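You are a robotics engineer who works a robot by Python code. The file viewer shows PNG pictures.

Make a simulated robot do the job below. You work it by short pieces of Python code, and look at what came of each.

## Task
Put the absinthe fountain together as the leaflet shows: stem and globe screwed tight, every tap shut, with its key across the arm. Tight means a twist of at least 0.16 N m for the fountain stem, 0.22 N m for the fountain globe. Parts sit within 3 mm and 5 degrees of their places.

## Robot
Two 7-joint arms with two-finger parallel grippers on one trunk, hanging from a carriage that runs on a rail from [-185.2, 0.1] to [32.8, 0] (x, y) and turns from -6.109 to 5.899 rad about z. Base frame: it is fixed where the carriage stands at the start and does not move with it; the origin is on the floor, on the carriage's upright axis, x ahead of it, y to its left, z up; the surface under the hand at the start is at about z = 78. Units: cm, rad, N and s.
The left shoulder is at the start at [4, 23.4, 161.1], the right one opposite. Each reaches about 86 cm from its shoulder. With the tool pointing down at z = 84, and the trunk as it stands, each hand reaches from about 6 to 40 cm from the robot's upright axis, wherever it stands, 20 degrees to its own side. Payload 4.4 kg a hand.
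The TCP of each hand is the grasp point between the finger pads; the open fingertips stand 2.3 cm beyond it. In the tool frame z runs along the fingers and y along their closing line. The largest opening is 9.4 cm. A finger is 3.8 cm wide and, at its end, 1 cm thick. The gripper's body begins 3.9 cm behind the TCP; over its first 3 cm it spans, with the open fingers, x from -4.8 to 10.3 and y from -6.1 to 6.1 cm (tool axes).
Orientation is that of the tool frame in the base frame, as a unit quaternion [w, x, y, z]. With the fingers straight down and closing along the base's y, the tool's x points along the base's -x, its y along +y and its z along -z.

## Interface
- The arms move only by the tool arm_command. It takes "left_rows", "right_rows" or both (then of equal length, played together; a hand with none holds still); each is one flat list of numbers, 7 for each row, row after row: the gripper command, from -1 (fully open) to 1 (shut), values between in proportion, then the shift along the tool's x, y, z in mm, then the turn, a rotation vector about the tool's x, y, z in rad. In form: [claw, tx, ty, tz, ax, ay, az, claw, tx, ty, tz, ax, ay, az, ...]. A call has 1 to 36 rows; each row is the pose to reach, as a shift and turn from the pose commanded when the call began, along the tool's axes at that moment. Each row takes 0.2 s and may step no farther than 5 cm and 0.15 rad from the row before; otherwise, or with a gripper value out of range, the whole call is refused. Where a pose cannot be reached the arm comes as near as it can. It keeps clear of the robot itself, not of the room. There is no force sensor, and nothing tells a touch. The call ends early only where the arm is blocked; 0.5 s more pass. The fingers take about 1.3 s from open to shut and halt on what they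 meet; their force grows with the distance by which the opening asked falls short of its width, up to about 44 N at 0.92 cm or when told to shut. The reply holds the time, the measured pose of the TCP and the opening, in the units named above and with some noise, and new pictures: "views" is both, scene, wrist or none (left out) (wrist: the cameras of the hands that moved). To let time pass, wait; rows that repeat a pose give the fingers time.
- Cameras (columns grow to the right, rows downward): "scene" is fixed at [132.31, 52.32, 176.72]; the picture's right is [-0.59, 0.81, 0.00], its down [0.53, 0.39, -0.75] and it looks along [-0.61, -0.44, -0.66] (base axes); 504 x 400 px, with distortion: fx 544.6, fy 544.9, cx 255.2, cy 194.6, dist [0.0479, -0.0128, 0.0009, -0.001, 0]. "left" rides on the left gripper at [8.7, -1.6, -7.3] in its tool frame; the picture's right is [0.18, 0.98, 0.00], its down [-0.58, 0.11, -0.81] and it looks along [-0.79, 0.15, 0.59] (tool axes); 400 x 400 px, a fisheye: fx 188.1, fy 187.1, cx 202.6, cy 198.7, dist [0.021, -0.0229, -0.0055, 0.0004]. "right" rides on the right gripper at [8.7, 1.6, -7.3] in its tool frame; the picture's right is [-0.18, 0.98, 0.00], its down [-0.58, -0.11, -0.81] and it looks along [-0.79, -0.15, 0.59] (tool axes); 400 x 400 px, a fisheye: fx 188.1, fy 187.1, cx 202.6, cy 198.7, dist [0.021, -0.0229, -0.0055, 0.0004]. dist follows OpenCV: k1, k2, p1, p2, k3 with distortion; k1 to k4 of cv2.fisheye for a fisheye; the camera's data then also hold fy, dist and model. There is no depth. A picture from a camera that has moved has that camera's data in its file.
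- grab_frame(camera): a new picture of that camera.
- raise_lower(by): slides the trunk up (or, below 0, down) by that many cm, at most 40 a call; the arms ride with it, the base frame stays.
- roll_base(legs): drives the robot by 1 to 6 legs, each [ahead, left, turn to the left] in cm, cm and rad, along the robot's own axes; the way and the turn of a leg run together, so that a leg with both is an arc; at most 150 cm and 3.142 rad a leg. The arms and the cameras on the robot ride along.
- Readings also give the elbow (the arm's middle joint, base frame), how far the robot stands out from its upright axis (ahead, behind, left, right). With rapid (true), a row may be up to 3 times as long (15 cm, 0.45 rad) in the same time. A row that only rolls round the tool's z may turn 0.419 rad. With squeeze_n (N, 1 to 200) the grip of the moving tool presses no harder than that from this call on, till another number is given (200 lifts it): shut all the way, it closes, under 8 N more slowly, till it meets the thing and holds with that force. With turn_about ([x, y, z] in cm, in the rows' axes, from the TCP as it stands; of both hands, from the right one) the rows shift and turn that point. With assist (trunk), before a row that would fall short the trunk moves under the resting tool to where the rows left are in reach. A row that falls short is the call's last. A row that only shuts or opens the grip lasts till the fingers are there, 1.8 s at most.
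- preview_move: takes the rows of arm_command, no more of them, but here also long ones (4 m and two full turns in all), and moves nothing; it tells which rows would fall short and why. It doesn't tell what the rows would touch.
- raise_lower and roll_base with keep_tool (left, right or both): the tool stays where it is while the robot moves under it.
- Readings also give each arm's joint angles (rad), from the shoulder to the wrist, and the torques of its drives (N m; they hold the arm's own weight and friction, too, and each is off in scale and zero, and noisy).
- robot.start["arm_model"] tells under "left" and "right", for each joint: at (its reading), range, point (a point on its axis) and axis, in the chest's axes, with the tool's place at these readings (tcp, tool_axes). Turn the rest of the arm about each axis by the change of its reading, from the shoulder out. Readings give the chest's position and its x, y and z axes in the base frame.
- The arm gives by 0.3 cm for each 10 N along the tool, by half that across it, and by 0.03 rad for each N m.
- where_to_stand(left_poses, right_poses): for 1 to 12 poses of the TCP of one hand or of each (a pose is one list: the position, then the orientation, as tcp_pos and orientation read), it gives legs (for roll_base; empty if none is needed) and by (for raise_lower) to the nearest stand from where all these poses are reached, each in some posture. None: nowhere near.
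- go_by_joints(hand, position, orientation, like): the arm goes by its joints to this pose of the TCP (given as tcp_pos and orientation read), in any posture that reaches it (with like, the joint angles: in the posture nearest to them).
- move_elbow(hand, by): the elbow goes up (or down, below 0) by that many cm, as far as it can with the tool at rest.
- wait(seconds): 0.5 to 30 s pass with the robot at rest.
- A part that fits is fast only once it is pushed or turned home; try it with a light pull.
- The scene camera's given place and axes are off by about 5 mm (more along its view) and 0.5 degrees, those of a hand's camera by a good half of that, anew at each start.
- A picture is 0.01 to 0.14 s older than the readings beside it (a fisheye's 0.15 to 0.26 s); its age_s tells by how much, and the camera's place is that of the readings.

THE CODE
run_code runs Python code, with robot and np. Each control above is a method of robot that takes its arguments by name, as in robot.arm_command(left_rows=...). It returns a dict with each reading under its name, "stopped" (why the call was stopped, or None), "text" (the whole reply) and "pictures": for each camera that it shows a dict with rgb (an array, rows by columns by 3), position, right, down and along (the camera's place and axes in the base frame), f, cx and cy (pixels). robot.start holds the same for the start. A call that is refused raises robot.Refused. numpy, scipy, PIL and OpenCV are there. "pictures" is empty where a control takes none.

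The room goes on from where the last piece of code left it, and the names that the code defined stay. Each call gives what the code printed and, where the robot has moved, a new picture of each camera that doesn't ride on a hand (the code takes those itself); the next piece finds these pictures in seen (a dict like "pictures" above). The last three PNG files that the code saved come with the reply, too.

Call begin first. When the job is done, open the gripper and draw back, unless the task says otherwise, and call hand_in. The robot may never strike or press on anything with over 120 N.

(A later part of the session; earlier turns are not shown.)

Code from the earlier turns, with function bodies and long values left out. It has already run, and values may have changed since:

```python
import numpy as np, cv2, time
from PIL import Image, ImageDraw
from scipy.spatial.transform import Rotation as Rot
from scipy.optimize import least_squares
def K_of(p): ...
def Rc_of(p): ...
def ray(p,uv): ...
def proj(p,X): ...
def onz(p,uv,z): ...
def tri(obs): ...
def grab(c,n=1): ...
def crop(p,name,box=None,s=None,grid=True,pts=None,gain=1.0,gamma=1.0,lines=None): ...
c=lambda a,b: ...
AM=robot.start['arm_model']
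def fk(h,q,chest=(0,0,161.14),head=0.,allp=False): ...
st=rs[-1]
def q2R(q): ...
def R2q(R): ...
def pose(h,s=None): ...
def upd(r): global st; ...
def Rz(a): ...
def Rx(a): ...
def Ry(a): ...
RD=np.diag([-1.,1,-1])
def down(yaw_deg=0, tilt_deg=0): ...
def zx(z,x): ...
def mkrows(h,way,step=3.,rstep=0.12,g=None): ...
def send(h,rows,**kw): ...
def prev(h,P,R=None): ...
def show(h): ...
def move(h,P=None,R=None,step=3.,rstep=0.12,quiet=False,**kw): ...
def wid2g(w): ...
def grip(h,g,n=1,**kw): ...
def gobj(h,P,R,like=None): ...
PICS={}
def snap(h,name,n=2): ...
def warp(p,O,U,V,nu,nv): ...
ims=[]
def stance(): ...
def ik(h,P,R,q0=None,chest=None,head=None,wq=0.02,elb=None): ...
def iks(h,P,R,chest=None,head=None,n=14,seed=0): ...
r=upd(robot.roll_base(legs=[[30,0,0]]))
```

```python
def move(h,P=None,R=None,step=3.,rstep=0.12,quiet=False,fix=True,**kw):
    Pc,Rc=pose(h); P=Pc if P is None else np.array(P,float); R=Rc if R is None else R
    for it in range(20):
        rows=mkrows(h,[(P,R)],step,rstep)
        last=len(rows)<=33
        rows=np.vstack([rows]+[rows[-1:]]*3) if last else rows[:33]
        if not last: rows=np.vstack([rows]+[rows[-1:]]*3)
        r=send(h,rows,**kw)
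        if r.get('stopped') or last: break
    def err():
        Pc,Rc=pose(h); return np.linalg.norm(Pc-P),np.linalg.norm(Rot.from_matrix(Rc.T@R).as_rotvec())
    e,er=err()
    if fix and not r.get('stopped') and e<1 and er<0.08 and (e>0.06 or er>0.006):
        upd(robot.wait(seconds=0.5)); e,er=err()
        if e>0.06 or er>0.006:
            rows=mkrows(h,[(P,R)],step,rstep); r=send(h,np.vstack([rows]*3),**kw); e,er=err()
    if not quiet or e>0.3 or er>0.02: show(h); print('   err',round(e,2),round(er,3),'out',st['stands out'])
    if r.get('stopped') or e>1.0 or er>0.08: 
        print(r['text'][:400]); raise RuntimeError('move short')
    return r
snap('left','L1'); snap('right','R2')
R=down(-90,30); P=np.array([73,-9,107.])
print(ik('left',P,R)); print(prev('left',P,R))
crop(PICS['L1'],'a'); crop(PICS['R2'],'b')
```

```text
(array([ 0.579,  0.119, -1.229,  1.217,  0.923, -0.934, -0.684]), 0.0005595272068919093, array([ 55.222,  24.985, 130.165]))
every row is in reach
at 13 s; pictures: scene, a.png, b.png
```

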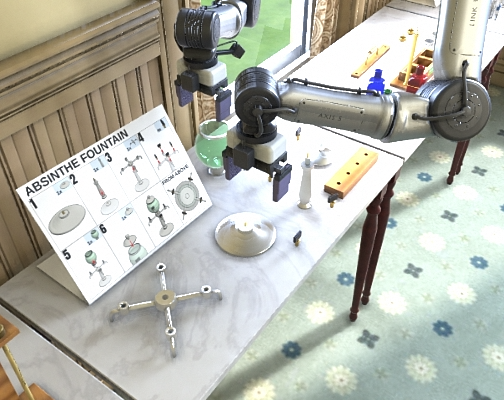

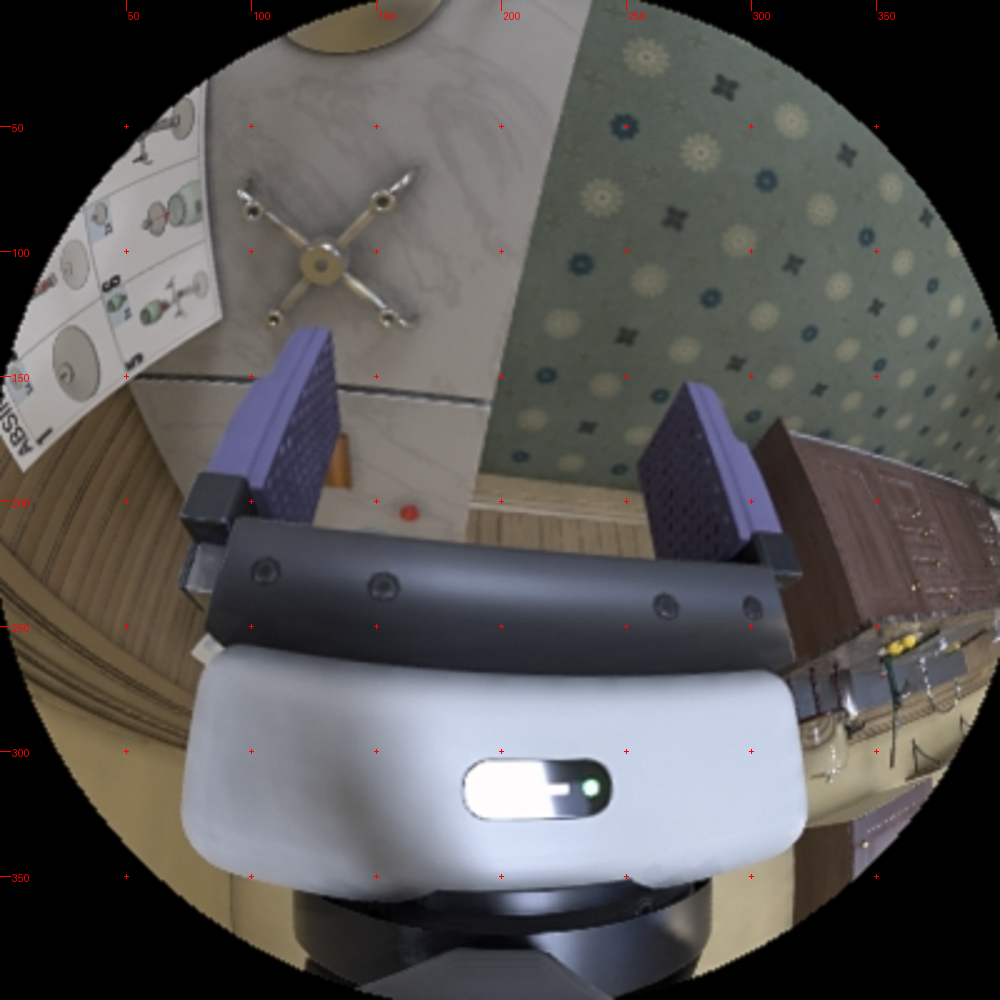

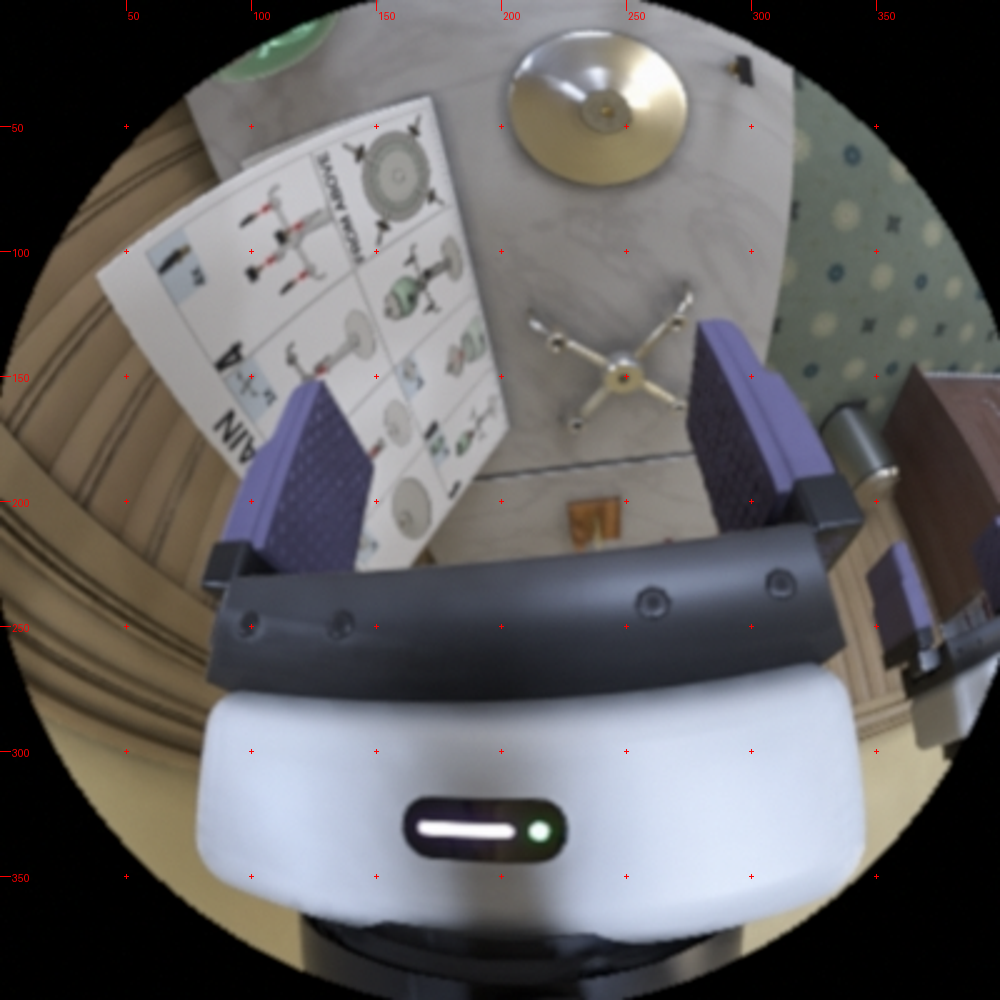

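```python
LO=np.array([91.6,-38.1,103.7]); LU=np.array([-1.,0.02,0]); LU/=np.linalg.norm(LU); LV=np.array([92.2,-22.6,77.8])-LO; LV/=np.linalg.norm(LV)
def leaf(p,name,u0=-1,v0=-1,w=44,hh=32,s=28):
    Image.fromarray(warp(p,LO+LU*u0+LV*v0,LU/s,LV/s,int(w*s),int(hh*s))).save(name+'.png')
move('left',[73,-9,107.],down(-90,30)); p=snap('left','L2',4); leaf(p,'a')
move('left',[82,-18,106.],down(-90,35)); p=snap('left','L3',4); leaf(p,'b')
move('left',[72,-18,104.],down(-110,35)); p=snap('left','L4',4); leaf(p,'c')
```

```text
left P [ 72.98  -8.95 106.84] z [ 0.001 -0.5   -0.866] x [-0.003  0.866 -0.5  ] w 9.41 q [0.585, 0.122, -1.246, 1.213, 0.932, -0.92, -0.677] elb [55.59, 25.33, 130.33] t7 -0.03
   err 0.17 0.003 out [49.2, 10.7, 32.9, 35.2]
left P [ 80.8  -17.11 106.06] z [-0.001 -0.567 -0.824] x [ 0.004  0.824 -0.567] w 9.41 q [0.766, -0.337, -1.066, 0.311, 1.265, -0.771, -1.292] elb [58.62, 8.4, 137.56] t7 0.14
   err 1.5 0.009 out [57.0, 10.7, 30.7, 35.2]
time: 19.6
left_tcp_pos: [80.8, -17.11, 106.06]
left_orientation: [0.21, 0.677, 0.674, -0.21]
left_gripper_width: 9.41
left_joint angles: [0.766, -0.337, -1.066, 0.311, 1.265, -0.771, -1.292]
left_joint torques: [18.92, -8.45, 0.87, 6.29, 0.41, 0.23, 0.14]
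left_elbow: [58.62, 8.4, 137.56]
left hand out of reach, approached as far as the arm can: row 5 (row 5: the arm is stretched; short by 1.6 cm 
Traceback (most recent call last):
  File "code10", line 6, in <module>
    move('left',[82,-18,106.],down(-90,35)); p=snap('left','L3',4); leaf(p,'b')
    ~~~~^^^^^^^^^^^^^^^^^^^^^^^^^^^^^^^^^^^
  File "code9", line 20, in move
    print(r['text'][:400]); raise RuntimeError('move short')
                            ^^^^^^^^^^^^^^^^^^^^^^^^^^^^^^^^
RuntimeError: move short
at 20 s; pictures: scene, a.png
```

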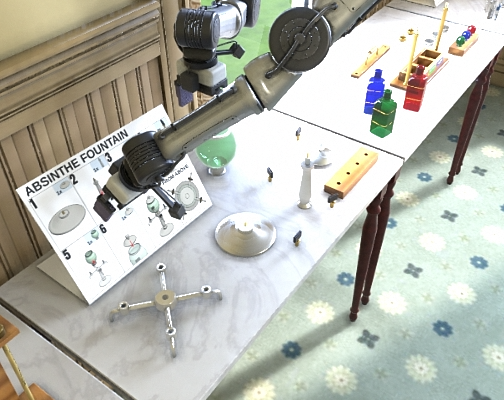

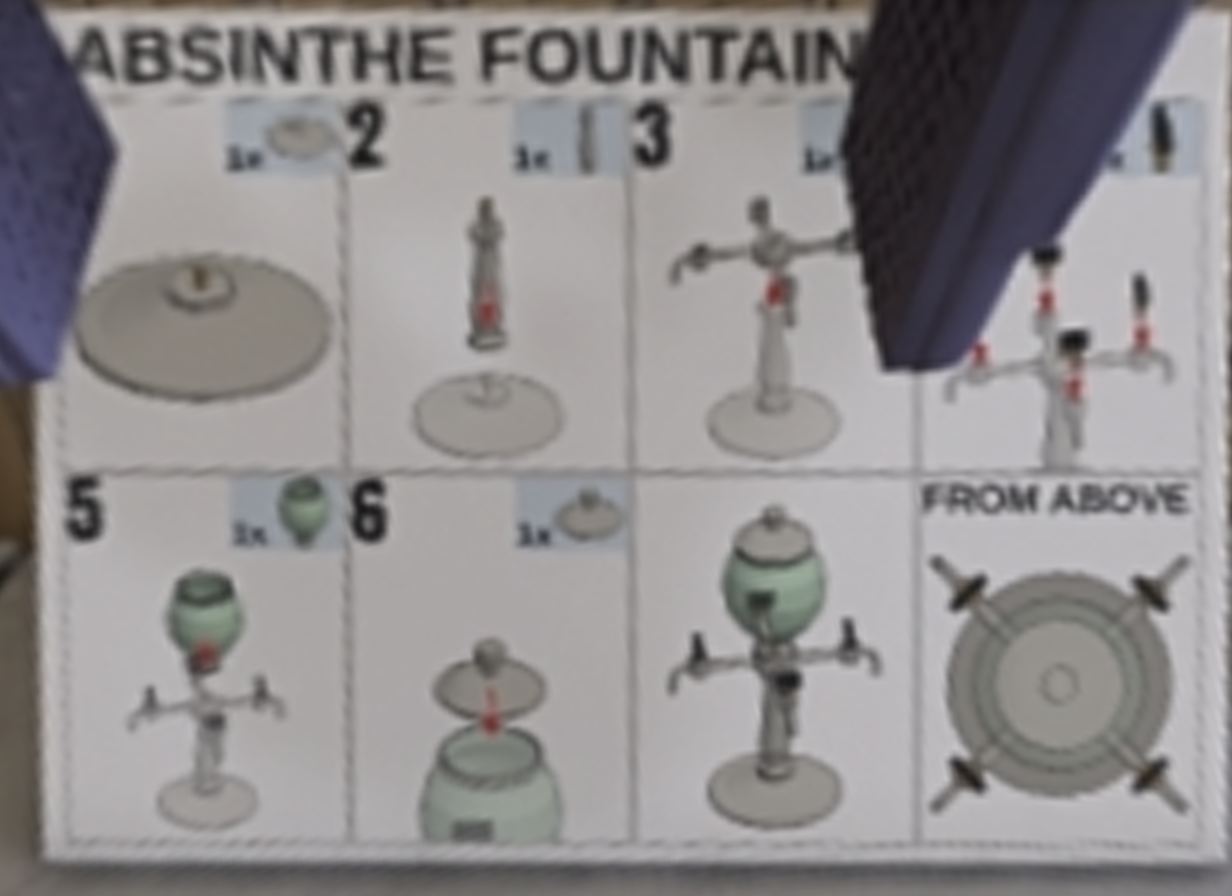

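```python
upd(robot.wait(seconds=0.5))
p=snap('left','L3',4); leaf(p,'a')
move('left',[72,-15,106.],down(-115,30)); p=snap('left','L4',4); leaf(p,'b',u0=15,w=28,s=32)
```

```text
left P [ 72.1  -14.98 105.93] z [-0.211 -0.455 -0.865] x [ 0.365  0.784 -0.502] w 9.41 q [0.668, -0.106, -1.288, 0.857, 1.173, -1.016, -1.246] elb [57.38, 16.58, 132.87] t7 0.03
   err 0.12 0.003 out [51.8, 10.7, 29.7, 35.2]
at 23 s; pictures: scene, a.png, b.png
```

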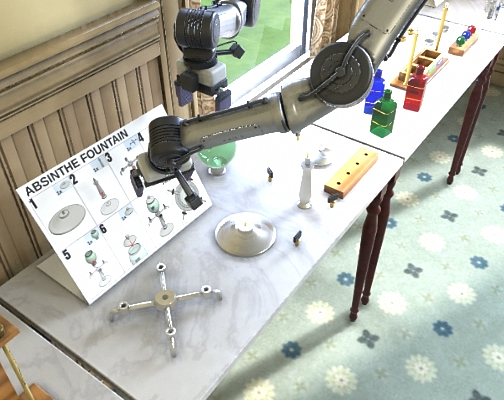

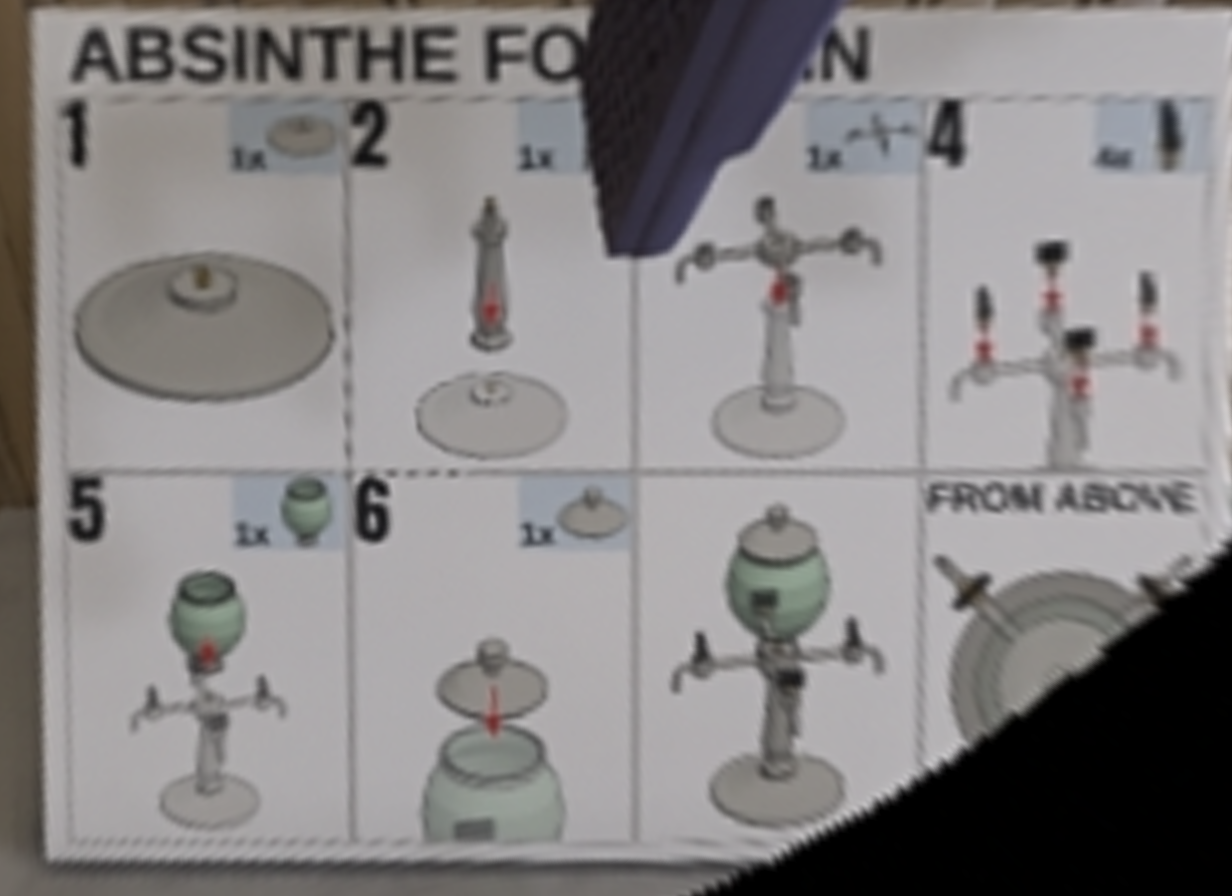

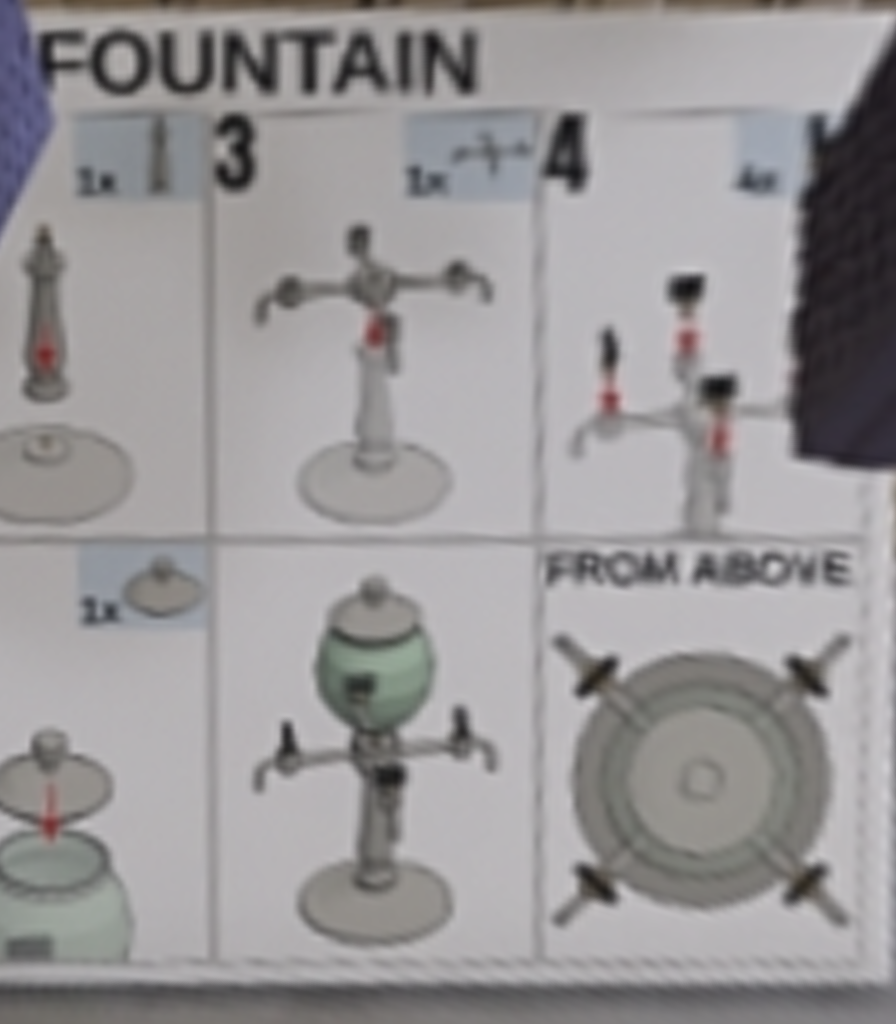

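```python
move('left',[68,0,108],down(-90,15)); snap('left','L5')
move('right',[50,-22,116],down(0,0)); snap('right','R3')
V=[('L6',[66,2,104],down(-45,0)),('L7',[62,2,104],down(0,0)),('L8',[58,4,105],down(45,0)),('L9',[54,4,106],down(90,0)),('L10',[56,4,105],down(0,-20)),('L11',[58,2,104],down(-135,0))]
for n,P,R in V:
    print(n,prev('left',P,R))
    move('left',P,R); snap('left',n)
Image.fromarray(np.vstack([np.hstack([PICS[n]['rgb'] for n in ['L6','L7','L8']]),np.hstack([PICS[n]['rgb'] for n in ['L9','L10','L11']])])).save('a.png')
```

```text
left P [ 67.98  -0.01 107.82] z [ 0.006 -0.261 -0.965] x [ 0.001  0.965 -0.261] w 9.41 q [0.553, 0.333, -1.312, 1.564, 0.73, -1.187, -0.429] elb [53.62, 32.79, 130.84] t7 0.02
   err 0.18 0.006 out [44.1, 10.7, 40.2, 35.2]
right P [ 50.07 -22.07 115.98] z [ 0.002 -0.002 -1.   ] x [-1.     0.002 -0.002] w 9.39 q [-0.487, 0.295, -0.23, 2.346, 0.148, -1.798, 0.377] elb [19.97, -33.69, 127.52] t7 -0.12
   err 0.1 0.003 out [44.1, 17.6, 40.2, 40.4]
L6 every row is in reach
left P [ 66.09   1.85 103.96] z [ 0.003  0.003 -1.   ] x [-0.71   0.704 -0.   ] w 9.41 q [0.403, 0.232, -1.182, 1.466, 0.459, -1.431, 0.295] elb [49.51, 29.08, 127.68] t7 -0.03
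   err 0.18 0.006 out [41.8, 17.6, 37.0, 40.4]
L7 every row is in reach
left P [ 61.94   1.84 103.85] z [ 0.  0. -1.] x [-1.    -0.004 -0.   ] w 9.41 q [0.199, 0.19, -0.995, 1.564, 0.272, -1.517, 0.969] elb [42.99, 27.79, 124.96] t7 -0.04
   err 0.23 0.004 out [37.5, 17.6, 35.6, 40.4]
L8 every row is in reach
left P [ 57.92   3.94 105.14] z [-0.009  0.001 -1.   ] x [-0.705 -0.709  0.006] w 9.41 q [-0.035, 0.145, -0.771, 1.721, 0.084, -1.6, 1.569] elb [34.88, 26.62, 123.57] t7 -0.01
   err 0.17 0.009 out [33.9, 17.6, 33.7, 40.4]
L9 every row is in reach
left P [ 54.03   4.08 106.09] z [-0.004 -0.001 -1.   ] x [ 0.004 -1.     0.001] w 9.41 q [-0.26, 0.007, -0.588, 1.824, -0.136, -1.606, 2.145] elb [26.67, 22.12, 124.38] t7 -0.04
   err 0.12 0.006 out [30.2, 17.6, 30.3, 40.4]
L10 every row is in reach
left P [ 56.12   3.86 104.97] z [-0.337  0.001 -0.941] x [-0.941  0.006  0.337] w 9.41 q [0.131, 0.206, -0.909, 1.614, 0.497, -1.751, 0.908] elb [40.73, 28.89, 124.41] t7 -0.01
   err 0.19 0.008 out [38.0, 17.6, 36.2, 40.4]
L11 every row is in reach
left P [ 58.04   1.87 104.03] z [-0.001  0.002 -1.   ] x [0.707 0.707 0.001] w 9.41 q [0.579, 0.33, -1.628, 1.655, 0.578, -1.333, -0.873] elb [53.56, 32.89, 130.55] t7 0.0
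   err 0.14 0.002 out [35.6, 17.6, 39.0, 40.4]
at 52 s; pictures: scene, a.png
```

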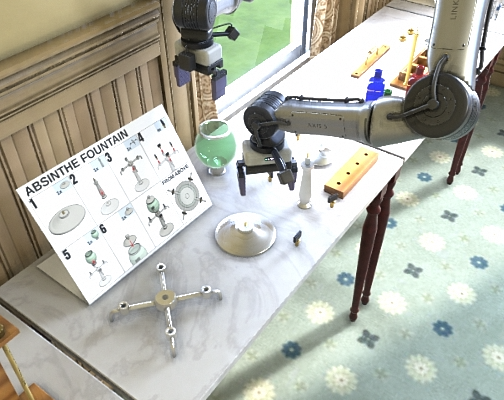

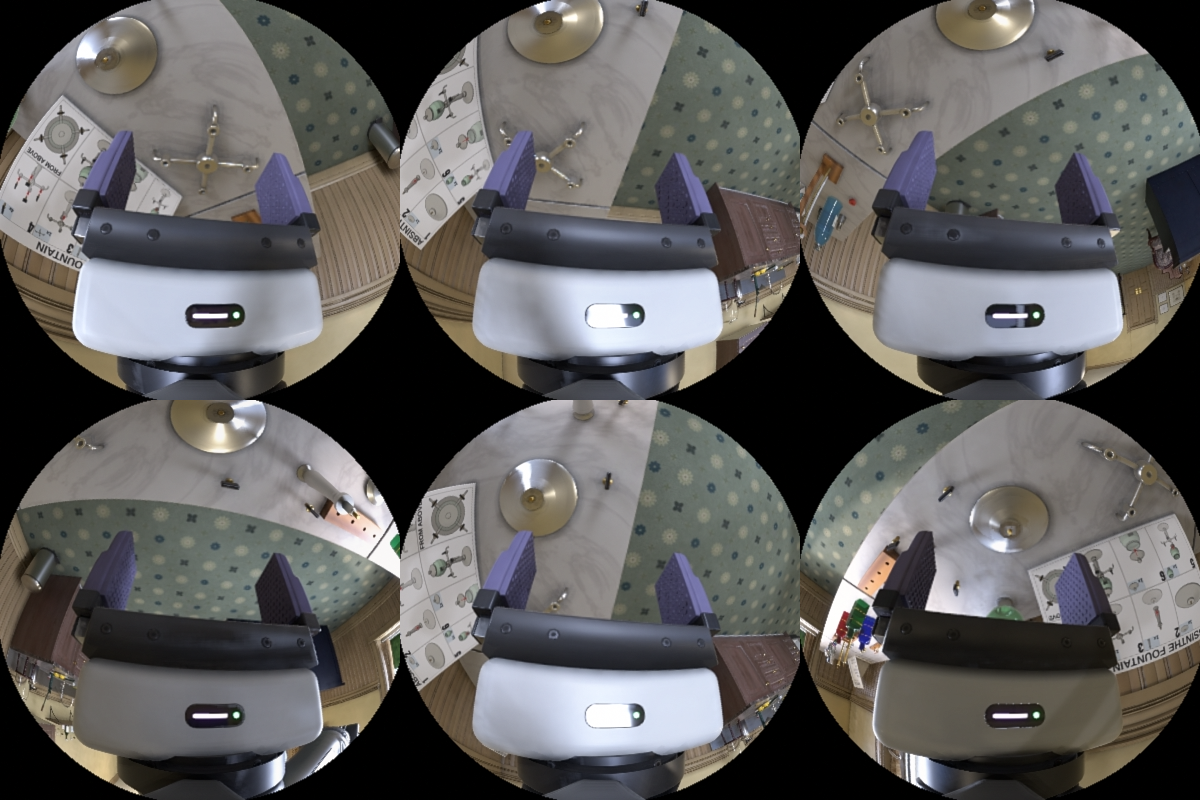

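```python
move('left',[62,14,110],down(-20,0)); snap('left','L12')
V=[('R4',[58,-14,108],down(0,0)),('R5',[58,-12,106],down(-60,0)),('R6',[56,-10,106],down(50,0)),('R7',[52,-12,106],down(110,0)),('R8',[54,-10,106],down(0,-20))]
for n,P,R in V:
    print(n,prev('right',P,R),ik('right',np.array(P),R)[2])
    move('right',P,R,fix=False); upd(robot.wait(seconds=.5)); snap('right',n)
    if st['stands out'][3]>42: print('elbow out'); break
Image.fromarray(np.vstack([np.hstack([PICS[n]['rgb'] for n in ['R3','R4','R5']]),np.hstack([PICS[n]['rgb'] for n in ['R6','R7','R8']])])).save('a.png')
```

```text
left P [ 61.98  13.96 110.  ] z [ 0.002 -0.    -1.   ] x [-0.939  0.343 -0.002] w 9.41 q [0.213, 0.534, -0.955, 1.908, 0.478, -1.58, 0.634] elb [42.66, 40.19, 128.77] t7 -0.01
   err 0.04 0.002 out [37.5, 17.6, 48.2, 40.4]
R4 every row is in reach [ 28.272 -27.623 124.064]
right P [ 57.75 -14.04 107.73] z [-0.002 -0.    -1.   ] x [-1.    -0.004  0.002] w 9.39 q [-0.241, 0.126, -0.387, 1.934, 0.026, -1.665, 0.403] elb [27.69, -26.84, 124.35] t7 -0.12
   err 0.37 0.004 out [37.4, 9.4, 48.2, 33.5]
R5 every row is in reach [ 25.586 -15.013 125.325]
right P [ 58.26 -11.81 106.24] z [-0.003  0.002 -1.   ] x [-0.504  0.864  0.003] w 9.39 q [-0.3, -0.178, -0.175, 1.855, -0.216, -1.587, 1.159] elb [25.61, -16.24, 125.17] t7 -0.15
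   err 0.4 0.006 out [37.4, 9.9, 48.2, 30.1]
R6 every row is in reach [ 32.668 -32.791 124.544]
right P [ 55.82 -10.   105.93] z [ 0.002  0.001 -1.   ] x [-0.649 -0.761 -0.002] w 9.39 q [-0.096, 0.319, -0.756, 1.88, 0.162, -1.583, -0.068] elb [32.9, -33.07, 124.8] t7 -0.04
   err 0.19 0.008 out [37.4, 9.4, 48.2, 40.7]
R7 every row is in reach [ 37.075 -40.583 127.646]
right P [ 52.12 -12.04 105.88] z [ 0.002 -0.001 -1.   ] x [ 0.344 -0.939  0.002] w 9.39 q [0.063, 0.553, -1.098, 1.957, 0.297, -1.485, -0.794] elb [37.32, -40.77, 127.78] t7 -0.03
   err 0.17 0.003 out [37.4, 9.4, 48.2, 48.4]
elbow out
Traceback (most recent call last):
  File "code13", line 8, in <module>
    Image.fromarray(np.vstack([np.hstack([PICS[n]['rgb'] for n in ['R3','R4','R5']]),np.hstack([PICS[n]['rgb'] for n in ['R6','R7','R8']])])).save('a.png')
                                                                                                ~~~~^^^
KeyError: 'R8'
at 70 s; pictures: scene
```

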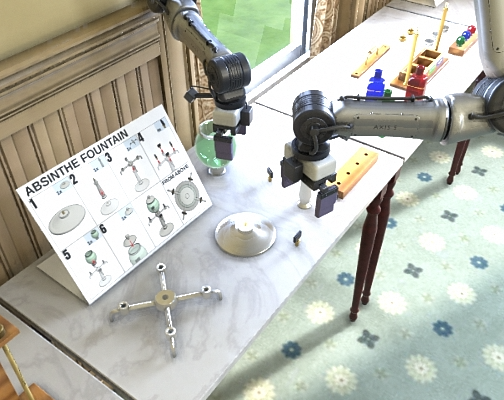

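```python
print(st['right_joint torques'])
move('right',[56,-12,107],down(0,0),fix=False)
def simpath(h,P,R,n=8):
    P0,R0_=pose(h); q=np.array(st[h+'_joint angles']); rv=Rot.from_matrix(R0_.T@R).as_rotvec(); out=[]
    for i in range(1,n+1):
        q,e,el=ik(h,P0+(P-P0)*i/n,R0_@Rot.from_rotvec(rv*i/n).as_matrix(),q); out.append((q,e,el))
    return out
_move=move
def move(h,P=None,R=None,check=True,**kw):
    Pc,Rc=pose(h); P=Pc if P is None else np.array(P,float); R=Rc if R is None else R
    if check and (np.linalg.norm(P-Pc)>2 or np.linalg.norm(Rot.from_matrix(Rc.T@R).as_rotvec())>0.1):
        o=simpath(h,P,R); ymin=min(x[2][1] for x in o); emax=max(x[1] for x in o)
        if ymin<-36 or emax>0.3: raise RuntimeError(f'check: elbow y {ymin:.1f} ik err {emax:.2f} q {o[-1][0]}')
    return _move(h,P,R,**kw)
move('right',[54,-10,106],down(0,-20),fix=False); upd(robot.wait(seconds=.5)); snap('right','R8')
Image.fromarray(np.vstack([np.hstack([PICS[n]['rgb'] for n in ['R3','R4','R5']]),np.hstack([PICS[n]['rgb'] for n in ['R6','R7','R8']])])).save('a.png')
for h in ['left','right']:
    T=[];Q=[]
    for n,p in PICS.items():
        if p.get('hand')==h:
            P,R=p['tcp']; T.append(R.T@(p['position']-P)); Q.append(Rot.from_matrix(R.T@Rc_of(p)).as_rotvec())
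    print(h,np.mean(T,0),np.std(T,0),np.mean(Q,0),np.std(Q,0)*1000)
```

```text
[4.16, 2.76, 2.72, 7.35, -0.08, -0.07, -0.07]
right P [ 56.08 -12.01 107.12] z [-0.004 -0.002 -1.   ] x [-1.    -0.004  0.004] w 9.39 q [-0.244, 0.161, -0.49, 1.929, 0.023, -1.642, 0.513] elb [27.38, -27.84, 124.21] t7 -0.15
   err 0.14 0.006 out [37.4, 9.4, 48.2, 34.8]
right P [ 54.05  -9.88 105.89] z [-0.343  0.001 -0.939] x [-0.939 -0.004  0.343] w 9.39 q [-0.169, 0.07, -0.463, 1.772, 0.15, -1.899, 0.49] elb [30.45, -24.69, 123.83] t7 -0.05
   err 0.17 0.005 out [37.4, 9.4, 48.2, 31.2]
left [ 8.762 -1.67  -7.356] [0.077 0.068 0.083] [-0.78  -0.647  1.276] [2.018 1.133 1.792]
right [ 8.798  1.61  -7.333] [0.105 0.058 0.06 ] [-0.678 -0.815  1.611] [1.795 1.822 1.677]
at 76 s; pictures: scene, a.png
```

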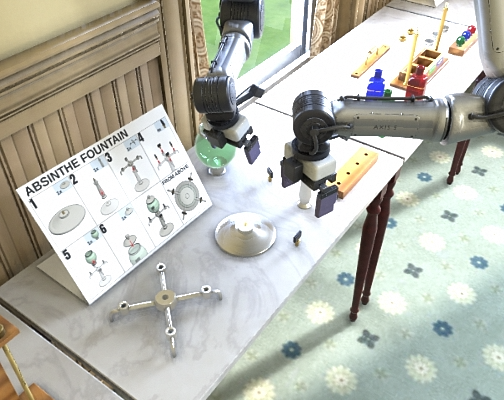

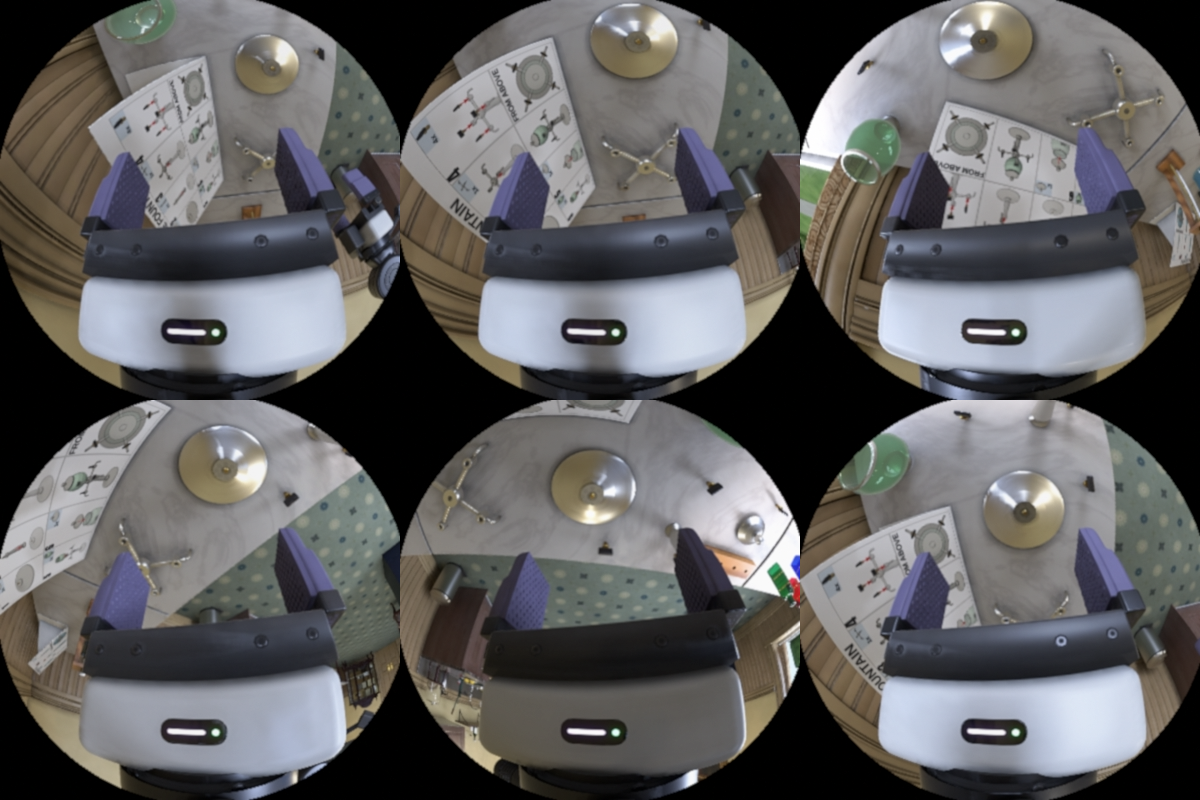

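```python
MASK={}
for h,poly in dict(left=[(0,400),(60,400),(68,260),(68,195),(95,145),(118,125),(138,125),(141,180),(131,205),(250,216),(250,180),(272,147),(288,150),(325,210),(330,300),(330,400)],
                   right=[(70,400),(72,280),(76,215),(100,170),(118,147),(134,147),(155,185),(150,222),(276,210),(268,165),(275,122),(298,122),(322,150),(352,200),(352,400)]).items():
    m=np.zeros((400,400),np.uint8); cv2.circle(m,(200,200),192,255,-1); cv2.fillPoly(m,[np.array(poly,np.int32)],0); m[260:]=0; MASK[h]=m
LN=np.cross(LU,LV); LN/=np.linalg.norm(LN)
planes={'leaf':(LO.copy(),LN.copy()),'table':(np.array([50,0,78.]),np.array([0,0,1.])),'floor':(np.zeros(3),np.array([0,0,1.]))}
def hit(p,uv,pl):
    O,N=pl; d=np.atleast_2d(ray(p,uv)); t=((O-p['position'])@N)/(d@N); return p['position']+d*t[:,None],t
OBJ=[(53.4,-7.5,11),(82.5,-9,15),(49,5.4,4),(35.5,-1.5,8),(32.4,5.2,4),(31.7,-14.6,4),(39.3,-29.2,11),(17.8,-6.6,7),(17,3,13)]
def classify(p,uv):
    X,t=hit(p,uv,planes['leaf']); a=(X[0]-LO)@LU; b=(X[0]-LO)@LV
    if t[0]>0 and -2<a<44 and -2<b<32:
        return ('leaf',X[0]) if (1<a<41 and 1<b<29 and p['position'][1]>-25) else (None,None)
    X,t=hit(p,uv,planes['table']); X=X[0]
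    if t[0]<0: return None,None
    if X[1]<15:
        if -40<X[1]<9 and 5<X[0]<105 and all(np.hypot(X[0]-x,X[1]-y)>r for x,y,r in OBJ): return 'table',X
        return None,None
    X,t=hit(p,uv,planes['floor'])
    if t[0]<170 and X[0][0]<150: return 'floor',X[0]
    return None,None
def gray(p):
    g=cv2.cvtColor(p['rgb'],cv2.COLOR_RGB2GRAY).astype(np.float32); g=np.log(g+10)
    return cv2.GaussianBlur(g,(0,0),0.9)-cv2.GaussianBlur(g,(0,0),5)
def subpix(res):
    _,mx,_,(x,y)=cv2.minMaxLoc(res)
    if x in(0,res.shape[1]-1) or y in (0,res.shape[0]-1): return None
    a=res[y-1:y+2,x-1:x+2].astype(float)
    g=np.array([a[1,2]-a[1,0],a[2,1]-a[0,1]])/2; H=np.array([[a[1,2]-2*a[1,1]+a[1,0],(a[2,2]-a[2,0]-a[0,2]+a[0,0])/4],[0,a[2,1]-2*a[1,1]+a[0,1]]]); H[1,0]=H[0,1]
    ev=np.linalg.eigvalsh(-H)
    if ev[0]<0.04: return None
    d=-np.linalg.solve(H,g)
    if np.abs(d).max()>1: return None
    return x+d[0],y+d[1],mx
def match_all(PP,names,w=7,sr=6):
    G={n:gray(PP[n]) for n in names}; out=[]
    off=np.stack(np.meshgrid(np.arange(-w-sr,w+sr+1),np.arange(-w-sr,w+sr+1)),-1).reshape(-1,2)
    for a in names:
        pa=PP[a]; mk=cv2.erode(MASK[pa['hand']],np.ones((13,13),np.uint8))
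        fs=cv2.goodFeaturesToTrack(G[a],250,0.003,9,mask=mk,blockSize=7).reshape(-1,2)
        for uv in fs:
            cl,X=classify(pa,uv)
            if cl is None: continue
            u,v=int(uv[0]),int(uv[1])
            if min(u,v)<w+1 or max(u,v)>398-w: continue
            Xs,_=hit(pa,off+[u,v],planes[cl]); T=G[a][v-w:v+w+1,u-w:u+w+1]
            for b in names:
                if b==a: continue
                pb=PP[b]; ub=proj(pb,X)
                if not(8<ub[0]<392 and 8<ub[1]<392) or not cv2.erode(MASK[pb['hand']][int(ub[1])-7:int(ub[1])+8,int(ub[0])-7:int(ub[0])+8],np.ones((15,15),np.uint8))[7,7]: continue
                if classify(pb,ub)[0]!=cl: continue
                m=proj(pb,Xs).reshape(2*(w+sr)+1,-1,2).astype(np.float32)
                J=np.array([m[13,14]-m[13,13],m[14,13]-m[13,13]]); sv=np.linalg.svd(J)[1]
                if sv[1]<0.65 or sv[0]>2.2: continue
                W=cv2.remap(G[b],m[...,0],m[...,1],cv2.INTER_CUBIC)
                s=subpix(cv2.matchTemplate(W,T,cv2.TM_CCOEFF_NORMED))
                if s is None or s[2]<0.85: continue
                Xb,_=hit(pa,[u+s[0]-sr,v+s[1]-sr],planes[cl])
                out.append((a,b,cl,np.array([u,v],float),proj(pb,Xb[0])))
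    return out
names=[n for n in PICS if n[0] in 'LR']
t=time.time(); MM=match_all(PICS,names); print(len(MM),time.time()-t)
from collections import Counter
print(Counter(m[2] for m in MM),Counter(m[0] for m in MM))
```

```text
4805 28.06115412712097
Counter({'leaf': 3738, 'floor': 877, 'table': 190}) Counter({'R2': 366, 'L10': 360, 'L0': 351, 'L7': 348, 'L12': 331, 'L2': 322, 'L1': 304, 'L4': 278, 'R4': 277, 'L5': 276, 'R5': 255, 'R3': 230, 'L6': 200, 'R6': 195, 'L3': 174, 'L11': 169, 'R8': 148, 'L8': 122, 'L9': 57, 'R1': 22, 'R7': 16, 'R0': 4})
at 76 s; pictures: none, as the robot has not moved
```

```python
NOM={}
for h,sg in [('left',1),('right',-1)]:
    T=[];Q=[]
    for n,p in PICS.items():
        if p.get('hand')==h:
            P,R=p['tcp']; Q.append(R.T@Rc_of(p))
    NOM[h]=(np.array([8.74,-1.63*sg,-7.3]),Rot.from_matrix(Q).mean().as_matrix())
    print(NOM[h][1].T)
def camdir(p,uv):
    q=dict(p); q['right'],q['down'],q['along']=np.eye(3); return np.atleast_2d(ray(q,uv))
def toolpose(p,src):
    t,Q=NOM[p['hand']]
    if src=='cam':
        R=Rc_of(p)@Q.T; return p['position']-R@t,R
    if src=='tcp': return p['tcp']
    if src=='fk': return fk(p['hand'],p['q'],np.array(p['chest']))
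def BA(MM,names,src,free=True,sp=0.08,sr=0.002):
    idx={n:i for i,n in enumerate(names)}; MM=[m for m in MM if m[0] in idx and m[1] in idx]
    ia=np.array([idx[m[0]] for m in MM]); ib=np.array([idx[m[1]] for m in MM]); cl=np.array([['leaf','table','floor'].index(m[2]) for m in MM])
    p0=PICS[names[0]]; da=camdir(p0,[m[3] for m in MM]); db=camdir(p0,[m[4] for m in MM])
    TP=[toolpose(PICS[n],src) for n in names]; hi=np.array([PICS[n]['hand']=='right' for n in names]).astype(int)
    P=np.array([t[0] for t in TP]); R=np.array([t[1] for t in TP]); N=len(names)
    def cams(x):
        mt=x[:12].reshape(2,6); d=x[17:].reshape(-1,6) if free else np.zeros((N,6))
        tt=np.array([NOM['left'][0],NOM['right'][0]])+mt[:,:3]; QQ=Rot.from_rotvec(mt[:,3:]).as_matrix()@np.array([NOM['left'][1],NOM['right'][1]])
        RR=Rot.from_rotvec(d[:,3:]).as_matrix()@R
        return P+d[:,:3]+np.einsum('nij,nj->ni',RR,tt[hi]),RR@QQ[hi],d,mt
    def f(x,raw=False):
        C,RC,d,mt=cams(x)
        n=LN+x[12]*LU+x[13]*LV; n/=np.linalg.norm(n)
        NN=np.array([n,[0,0,1],[0,0,1]])[cl]; OO=np.array([LO+21*LU+15*LV+x[14]*LN,[0,0,78+x[15]],[0,0,x[16]]])[cl]
        wa=np.einsum('nij,nj->ni',RC[ia],da); t=np.sum((OO-C[ia])*NN,1)/np.sum(wa*NN,1); X=C[ia]+wa*t[:,None]
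        e=np.einsum('nji,nj->ni',RC[ib],X-C[ib]); e/=np.linalg.norm(e,axis=1)[:,None]; r=(e-db)*188
        if raw: return np.linalg.norm(r,axis=1)
        r=r/np.sqrt(np.sqrt(1+np.sum(r**2,1)/0.3**2))[:,None]
        return np.r_[r.ravel()/0.6,(mt[:,:3]/0.3).ravel(),(mt[:,3:]/0.01).ravel(),x[16]/0.5,(d[:,:3]/sp).ravel(),(d[:,3:]/sr).ravel()]
    s=least_squares(f,np.zeros(17+(6*N if free else 0)),x_scale='jac',max_nfev=25)
    e=f(s.x,True); print(src,free,'median',[round(float(np.median(e[cl==k])),3) for k in range(3)],'mount L',s.x[:3],s.x[3:6]*1000,'R',s.x[6:9],s.x[9:12]*1000,'planes',s.x[12:17])
    return s.x,cams(s.x)
nn=[n for n in names if n not in('R0','R7','R1')]
for src in ['cam','tcp','fk']: BA(MM,nn,src,False)
xx,(C,RC,d,mt)=BA(MM,nn,'cam',True)
for n,v in zip(nn,d): print(n,v[:3],np.round(v[3:]*1000,1),'tcp-cam',toolpose(PICS[n],'tcp')[0]-toolpose(PICS[n],'cam')[0])
```

```text
[[ 0.184  0.983 -0.   ]
 [-0.581  0.109 -0.807]
 [-0.793  0.149  0.591]]
[[-0.184  0.983 -0.001]
 [-0.582 -0.109 -0.806]
 [-0.792 -0.148  0.592]]
cam False median [0.587, 0.928, 0.494] mount L [ 0.069  0.081 -0.247] [-0.352  1.792  2.311] R [-0.538 -0.256  0.091] [-6.268  3.883  5.681] planes [ 0.01  -0.019 -0.571 -0.103 -0.126]
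tcp False median [0.522, 0.735, 0.456] mount L [ 0.115  0.173 -0.169] [1.238 3.237 3.96 ] R [-0.679 -0.309  0.077] [-5.916 10.816  8.505] planes [ 0.009 -0.022 -0.355 -0.439 -0.775]
fk False median [0.473, 0.828, 0.359] mount L [-0.004  0.033 -0.243] [1.374 4.223 0.913] R [-0.48  -0.184  0.057] [-2.738  0.734  3.751] planes [ 0.003 -0.015 -0.638 -0.005 -0.403]
cam True median [0.128, 0.259, 0.094] mount L [ 0.114  0.189 -0.227] [0.727 2.72  2.822] R [-0.386 -0.234  0.297] [-4.279 -0.343  3.024] planes [ 0.008 -0.018 -0.553 -0.237 -0.265]
L0 [-0.035  0.047  0.041] [ 0.9 -0.6  1.6] tcp-cam [0.017 0.124 0.039]
L1 [-0.115 -0.026 -0.06 ] [-0.4  2.  -1. ] tcp-cam [-0.138  0.032 -0.24 ]
R2 [ 0.013  0.009 -0.066] [0.4 0.6 0.2] tcp-cam [0.227 0.04  0.007]
L2 [0.013 0.    0.024] [-0.8  0.2 -0.5] tcp-cam [ 0.068 -0.026  0.002]
L3 [ 0.028 -0.02   0.016] [-0.4 -1.  -1.5] tcp-cam [ 0.013 -0.178 -0.026]
L4 [-0.081  0.07  -0.006] [ 1.2 -0.7 -1.9] tcp-cam [-0.034 -0.021 -0.056]
L5 [ 0.017 -0.037  0.059] [-1.7 -0.4  0.8] tcp-cam [ 0.176 -0.035 -0.032]
R3 [-0.022  0.022 -0.004] [-0.7  0.5 -1.2] tcp-cam [-0.016  0.046 -0.078]
L6 [-0.058  0.068 -0.044] [ 0.3  0.3 -1. ] tcp-cam [ 0.026  0.001 -0.06 ]
L7 [-0.033 -0.053 -0.023] [ 0.1  1.1 -0. ] tcp-cam [-0.076 -0.017 -0.119]
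L8 [0.049 0.047 0.043] [1.7 0.8 1.1] tcp-cam [-0.072  0.157  0.114]
L9 [ 0.032 -0.063  0.026] [-1.3  0.2 -0.5] tcp-cam [ 0.093 -0.075 -0.01 ]
L10 [ 0.076 -0.039 -0.043] [-1.4 -0.9  2.8] tcp-cam [ 0.101 -0.014 -0.119]
L11 [-0.038 -0.049 -0.056] [ 1.4  0.5 -1.5] tcp-cam [-0.062 -0.049 -0.099]
L12 [0.1   0.12  0.023] [ 1.  -2.   1.9] tcp-cam [ 0.106  0.048 -0.034]
R4 [-0.025 -0.011  0.038] [-0.5  0.1  1.3] tcp-cam [-0.066  0.024 -0.113]
R5 [ 0.067 -0.09  -0.033] [-0.4 -1.3 -0.6] tcp-cam [ 0.154 -0.086  0.054]
R6 [ 0.081 -0.023  0.006] [ 0.9 -0.2 -0.3] tcp-cam [ 0.047  0.127 -0.128]
R8 [-0.068  0.027  0.065] [-0.1  0.6  0.6] tcp-cam [-0.06   0.086  0.041]
at 76 s; pictures: none, as the robot has not moved
```

```python
for n in nn: print(n,PICS[n]['chest'],PICS[n]['base'],toolpose(PICS[n],'fk')[0]-toolpose(PICS[n],'cam')[0],toolpose(PICS[n],'fk')[0]-toolpose(PICS[n],'tcp')[0],np.round(1000*Rot.from_matrix(toolpose(PICS[n],'fk')[1]@toolpose(PICS[n],'tcp')[1].T).as_rotvec(),1),np.round(1000*Rot.from_matrix(toolpose(PICS[n],'fk')[1]@toolpose(PICS[n],'cam')[1].T).as_rotvec(),1))
_tp=toolpose
def toolpose(p,src):
    if isinstance(src,str): return _tp(p,src)
    T=[_tp(p,s) for s in ['cam','tcp','fk']]; w=np.array(src,float)/sum(src)
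    return sum(a*t[0] for a,t in zip(w,T)),Rot.from_matrix([t[1] for t in T]).mean(w+1e-9).as_matrix()
n2=[n for n in nn if n!='L0']
for src in [(1,0,0),(0,1,0),(0,0,1),(1,1,1),(1,1,2)]: BA(MM,n2,src,False)
```

```text
L0 [-0.02, -0.04, 161.14] [-0.03, 0.21, -0.001] [0.045 0.093 0.068] [ 0.028 -0.031  0.028] [ 1.1 -0.   1.6] [2.  0.2 0.5]
L1 [29.8, 0.05, 161.01] [29.73, -0.3, -0.0] [-0.121  0.102 -0.18 ] [0.017 0.07  0.059] [ 0.2 -0.1  4.1] [-0.3 -0.2  1.5]
R2 [29.8, 0.05, 161.01] [29.73, -0.3, -0.0] [-0.003  0.054 -0.195] [-0.23   0.013 -0.202] [-0.2  2.5  3.6] [0.2 0.8 1.4]
L2 [29.92, 0.0, 160.99] [29.78, -0.02, 0.003] [ 0.134 -0.04  -0.117] [ 0.066 -0.014 -0.119] [ 0.1 -0.2  0.2] [-0.7 -0.5  0.8]
L3 [29.91, 0.0, 160.99] [29.77, -0.02, 0.003] [ 0.068 -0.04  -0.157] [ 0.055  0.139 -0.131] [0.8 0.  2.8] [ 1.5 -0.   0.4]
L4 [30.01, 0.0, 161.25] [29.77, -0.02, 0.003] [0.122 0.021 0.021] [0.156 0.042 0.077] [1.4 0.5 1.7] [ 2.1 -0.2  0.7]
L5 [30.01, 0.0, 161.25] [29.78, -0.02, 0.003] [ 0.218 -0.06   0.157] [ 0.042 -0.024  0.189] [0.1 1.2 0.1] [-1.4 -0.3  1.4]
R3 [30.01, 0.0, 161.25] [29.77, -0.02, 0.003] [0.034 0.005 0.013] [ 0.05  -0.041  0.092] [2.1 2.9 2.7] [ 0.7  2.9 -0.3]
L6 [30.0, 0.0, 161.25] [29.77, -0.02, 0.003] [-0.02   0.071  0.021] [-0.046  0.071  0.08 ] [ 0.4 -0.3 -0.8] [ 1.2  0.5 -1. ]
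L7 [30.01, 0.01, 161.2] [29.77, -0.02, 0.003] [ 0.033 -0.082  0.063] [ 0.109 -0.065  0.182] [-0.6  1.8 -2.6] [-0.9  1.7 -0.4]
L8 [29.87, -0.1, 161.08] [29.77, -0.02, 0.003] [0.037 0.047 0.085] [ 0.109 -0.11  -0.03 ] [-0.1 -1.5 -0.1] [0.3 0.2 1.2]
L9 [29.88, 0.03, 161.11] [29.77, -0.02, 0.003] [ 0.004 -0.101 -0.134] [-0.089 -0.026 -0.124] [ 2.2 -0.   0.6] [ 0.2  1.3 -1. ]
L10 [29.87, 0.03, 161.1] [29.77, -0.02, 0.003] [-0.048  0.066 -0.101] [-0.148  0.079  0.019] [ 4.1  0.2 -2. ] [-0.1  0.7  2. ]
L11 [29.9, -0.02, 160.94] [29.77, -0.02, 0.003] [-0.001 -0.115 -0.161] [ 0.061 -0.066 -0.062] [-3.  -0.3 -0.3] [-2.6  0.5  0.4]
L12 [29.9, -0.02, 160.98] [29.77, -0.02, 0.003] [ 0.181  0.064 -0.086] [ 0.075  0.016 -0.052] [-0.6  1.6  1.8] [ 0.6 -2.4  2.2]
R4 [29.9, -0.02, 160.98] [29.77, -0.02, 0.003] [-0.016 -0.005 -0.08 ] [ 0.05  -0.029  0.033] [3.1 1.4 1.3] [1.1 0.7 1.7]
R5 [29.9, -0.02, 160.92] [29.77, -0.02, 0.003] [ 0.1   -0.05  -0.132] [-0.054  0.037 -0.186] [ 1.5  0.6 -1.7] [ 2.5 -1.2  1.1]
R6 [29.9, -0.02, 160.94] [29.77, -0.02, 0.003] [ 0.098  0.007 -0.115] [ 0.05  -0.12   0.013] [ 1.  -2.5  1.4] [ 1.9 -0.8 -0.1]
R8 [29.9, -0.02, 160.93] [29.77, -0.02, 0.003] [-0.193  0.053 -0.026] [-0.133 -0.033 -0.067] [-0.4 -0.2  0.3] [0.3 0.5 1.1]
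(1, 0, 0) False median [0.613, 0.923, 0.502] mount L [ 0.064  0.097 -0.239] [-0.02   1.984  2.924] R [-0.549 -0.241  0.097] [-6.19   4.052  6.128] planes [ 0.01  -0.019 -0.569 -0.11  -0.516]
(0, 1, 0) False median [0.54, 0.725, 0.5] mount L [ 0.108  0.166 -0.172] [1.087 3.344 4.032] R [-0.694 -0.308  0.076] [-5.903 11.172  8.314] planes [ 0.009 -0.023 -0.379 -0.449 -0.964]
(0, 0, 1) False median [0.49, 0.83, 0.377] mount L [-0.009  0.031 -0.235] [1.271 4.355 0.564] R [-0.463 -0.186  0.068] [-2.477  0.305  3.086] planes [ 0.002 -0.015 -0.645 -0.01  -0.356]
(1, 1, 1) False median [0.402, 0.646, 0.309] mount L [ 0.055  0.087 -0.228] [0.552 3.145 2.766] R [-0.579 -0.242  0.057] [-5.239  5.782  6.932] planes [ 0.009 -0.019 -0.506 -0.173 -0.714]
(1, 1, 2) False median [0.403, 0.686, 0.31] mount L [ 0.038  0.067 -0.228] [0.628 3.443 2.204] R [-0.561 -0.229  0.055] [-4.724  4.767  6.219] planes [ 0.007 -0.018 -0.536 -0.124 -0.67 ]
at 76 s; pictures: none, as the robot has not moved
```

```python
CH=np.mean([PICS[n]['chest'] for n in n2],0); print(CH)
def _tp(p,src):
    t,Q=NOM[p['hand']]
    if src=='cam':
        R=Rc_of(p)@Q.T; return p['position']-R@t,R
    if src=='tcp': return p['tcp']
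    if src=='fk':
        ch=np.array(p['chest']); 
        if 'CH' in p: return fk(p['hand'],p['q'],p['CH'],p['HD'])
        return fk(p['hand'],p['q'],CH if np.linalg.norm(ch-CH)<.6 else ch)
for src in [(0,0,1),(1,1,1),(1,1,2),(1,0,1),(0,1,1)]: BA(MM,n2,src,False)
xx,(C,RC,d,mt)=BA(MM,n2,(1,1,1),True,sp=0.04,sr=0.0008)
print(d.std(0))
```

```text
[ 29.916  -0.003 161.066]
(0, 0, 1) False median [0.534, 0.948, 0.404] mount L [-0.04   0.156 -0.353] [1.838 4.343 4.683] R [-0.49  -0.201  0.08 ] [-4.724  2.228  9.168] planes [ 0.007 -0.015 -0.522 -0.045 -0.657]
(1, 1, 1) False median [0.396, 0.667, 0.306] mount L [ 0.049  0.132 -0.246] [0.939 3.088 3.82 ] R [-0.571 -0.248  0.09 ] [-5.537  5.632  7.932] planes [ 0.009 -0.019 -0.482 -0.223 -0.676]
(1, 1, 2) False median [0.404, 0.753, 0.315] mount L [ 0.027  0.137 -0.273] [1.152 3.323 3.926] R [-0.554 -0.237  0.083] [-5.327  4.848  8.126] planes [ 0.008 -0.018 -0.497 -0.171 -0.652]
(1, 0, 1) False median [0.419, 0.863, 0.374] mount L [ 0.024  0.1   -0.265] [0.647 2.607 3.127] R [-0.511 -0.234  0.103] [-5.609  2.732  6.774] planes [ 0.007 -0.016 -0.568 -0.048 -0.345]
(0, 1, 1) False median [0.406, 0.666, 0.311] mount L [ 0.037  0.177 -0.253] [1.869 3.954 4.501] R [-0.598 -0.251  0.09 ] [-5.115  6.813  9.118] planes [ 0.008 -0.019 -0.426 -0.299 -0.916]
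(1, 1, 1) True median [0.131, 0.272, 0.103] mount L [ 0.083  0.179 -0.309] [1.108 3.202 3.352] R [-0.412 -0.266  0.225] [-3.965  0.28   3.51 ] planes [ 0.008 -0.018 -0.549 -0.207 -0.366]
[0.034 0.031 0.029 0.    0.001 0.   ]
at 76 s; pictures: none, as the robot has not moved
```

```python
MT={'left':np.array([0.07,0.15,-0.28,.001,.0032,.0035]),'right':np.array([-0.47,-0.26,0.17,-.0046,.0025,.0053])}
def _tp(p,src):
    t,Q=NOM[p['hand']]
    if src=='cam':
        R=Rc_of(p)@Q.T; return p['position']-R@t,R
    if src=='tcp': return p['tcp']
    if src=='fk': return fk(p['hand'],p['q'],np.array(p['chest']),p.get('head',0.))
def mount(h): return NOM[h][0]+MT[h][:3],Rot.from_rotvec(MT[h][3:]).as_matrix()@NOM[h][1]
def cal(p,tool=False):
    if isinstance(p,str): p=PICS[p]
    if 'hand' not in p: return p
    P,R=toolpose(p,(1,1,1)); t,Q=mount(p['hand']); q=dict(p); q['TP']=(P,R)
    if tool: P,R=np.zeros(3),np.eye(3)
    q['position']=P+R@t; q['right'],q['down'],q['along']=(R@Q).T
    return q
def snap(h,name,n=2,wait=True):
    if wait: upd(robot.wait(seconds=0.5))
    p=grab(h,n)
    if h!='scene': p['tcp']=pose(h); p['hand']=h; p['q']=st[h+'_joint angles']; p['w']=st[h+'_gripper_width']; p['base']=st['robot x, y, heading']; p['chest']=st['chest position']; p['head']=stance()[1]
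    PICS[name]=p; return cal(p)
def seg(p,A,B,n=8): return proj(p,np.linspace(A,B,n))
def fingers(p):
    L=[]; w=p['w']/2
    for s in(1,-1):
        c=[[1.9,s*w,-2],[1.9,s*w,2.3],[-1.9,s*w,2.3],[-1.9,s*w,-2]]
        L+=[seg(p,c[i],c[i+1]) for i in range(3)]; L.append(seg(p,[1.9,s*w,2.3],[1.9,s*(w+1),2.3]))
    return L
for n,f_ in [('L7','a'),('R4','b')]:
    p=cal(n,True); crop(p,f_,(60,100,360,230),s=4.5,lines=fingers(p),gamma=0.7)
```

```text
at 76 s; pictures: a.png, b.png
```

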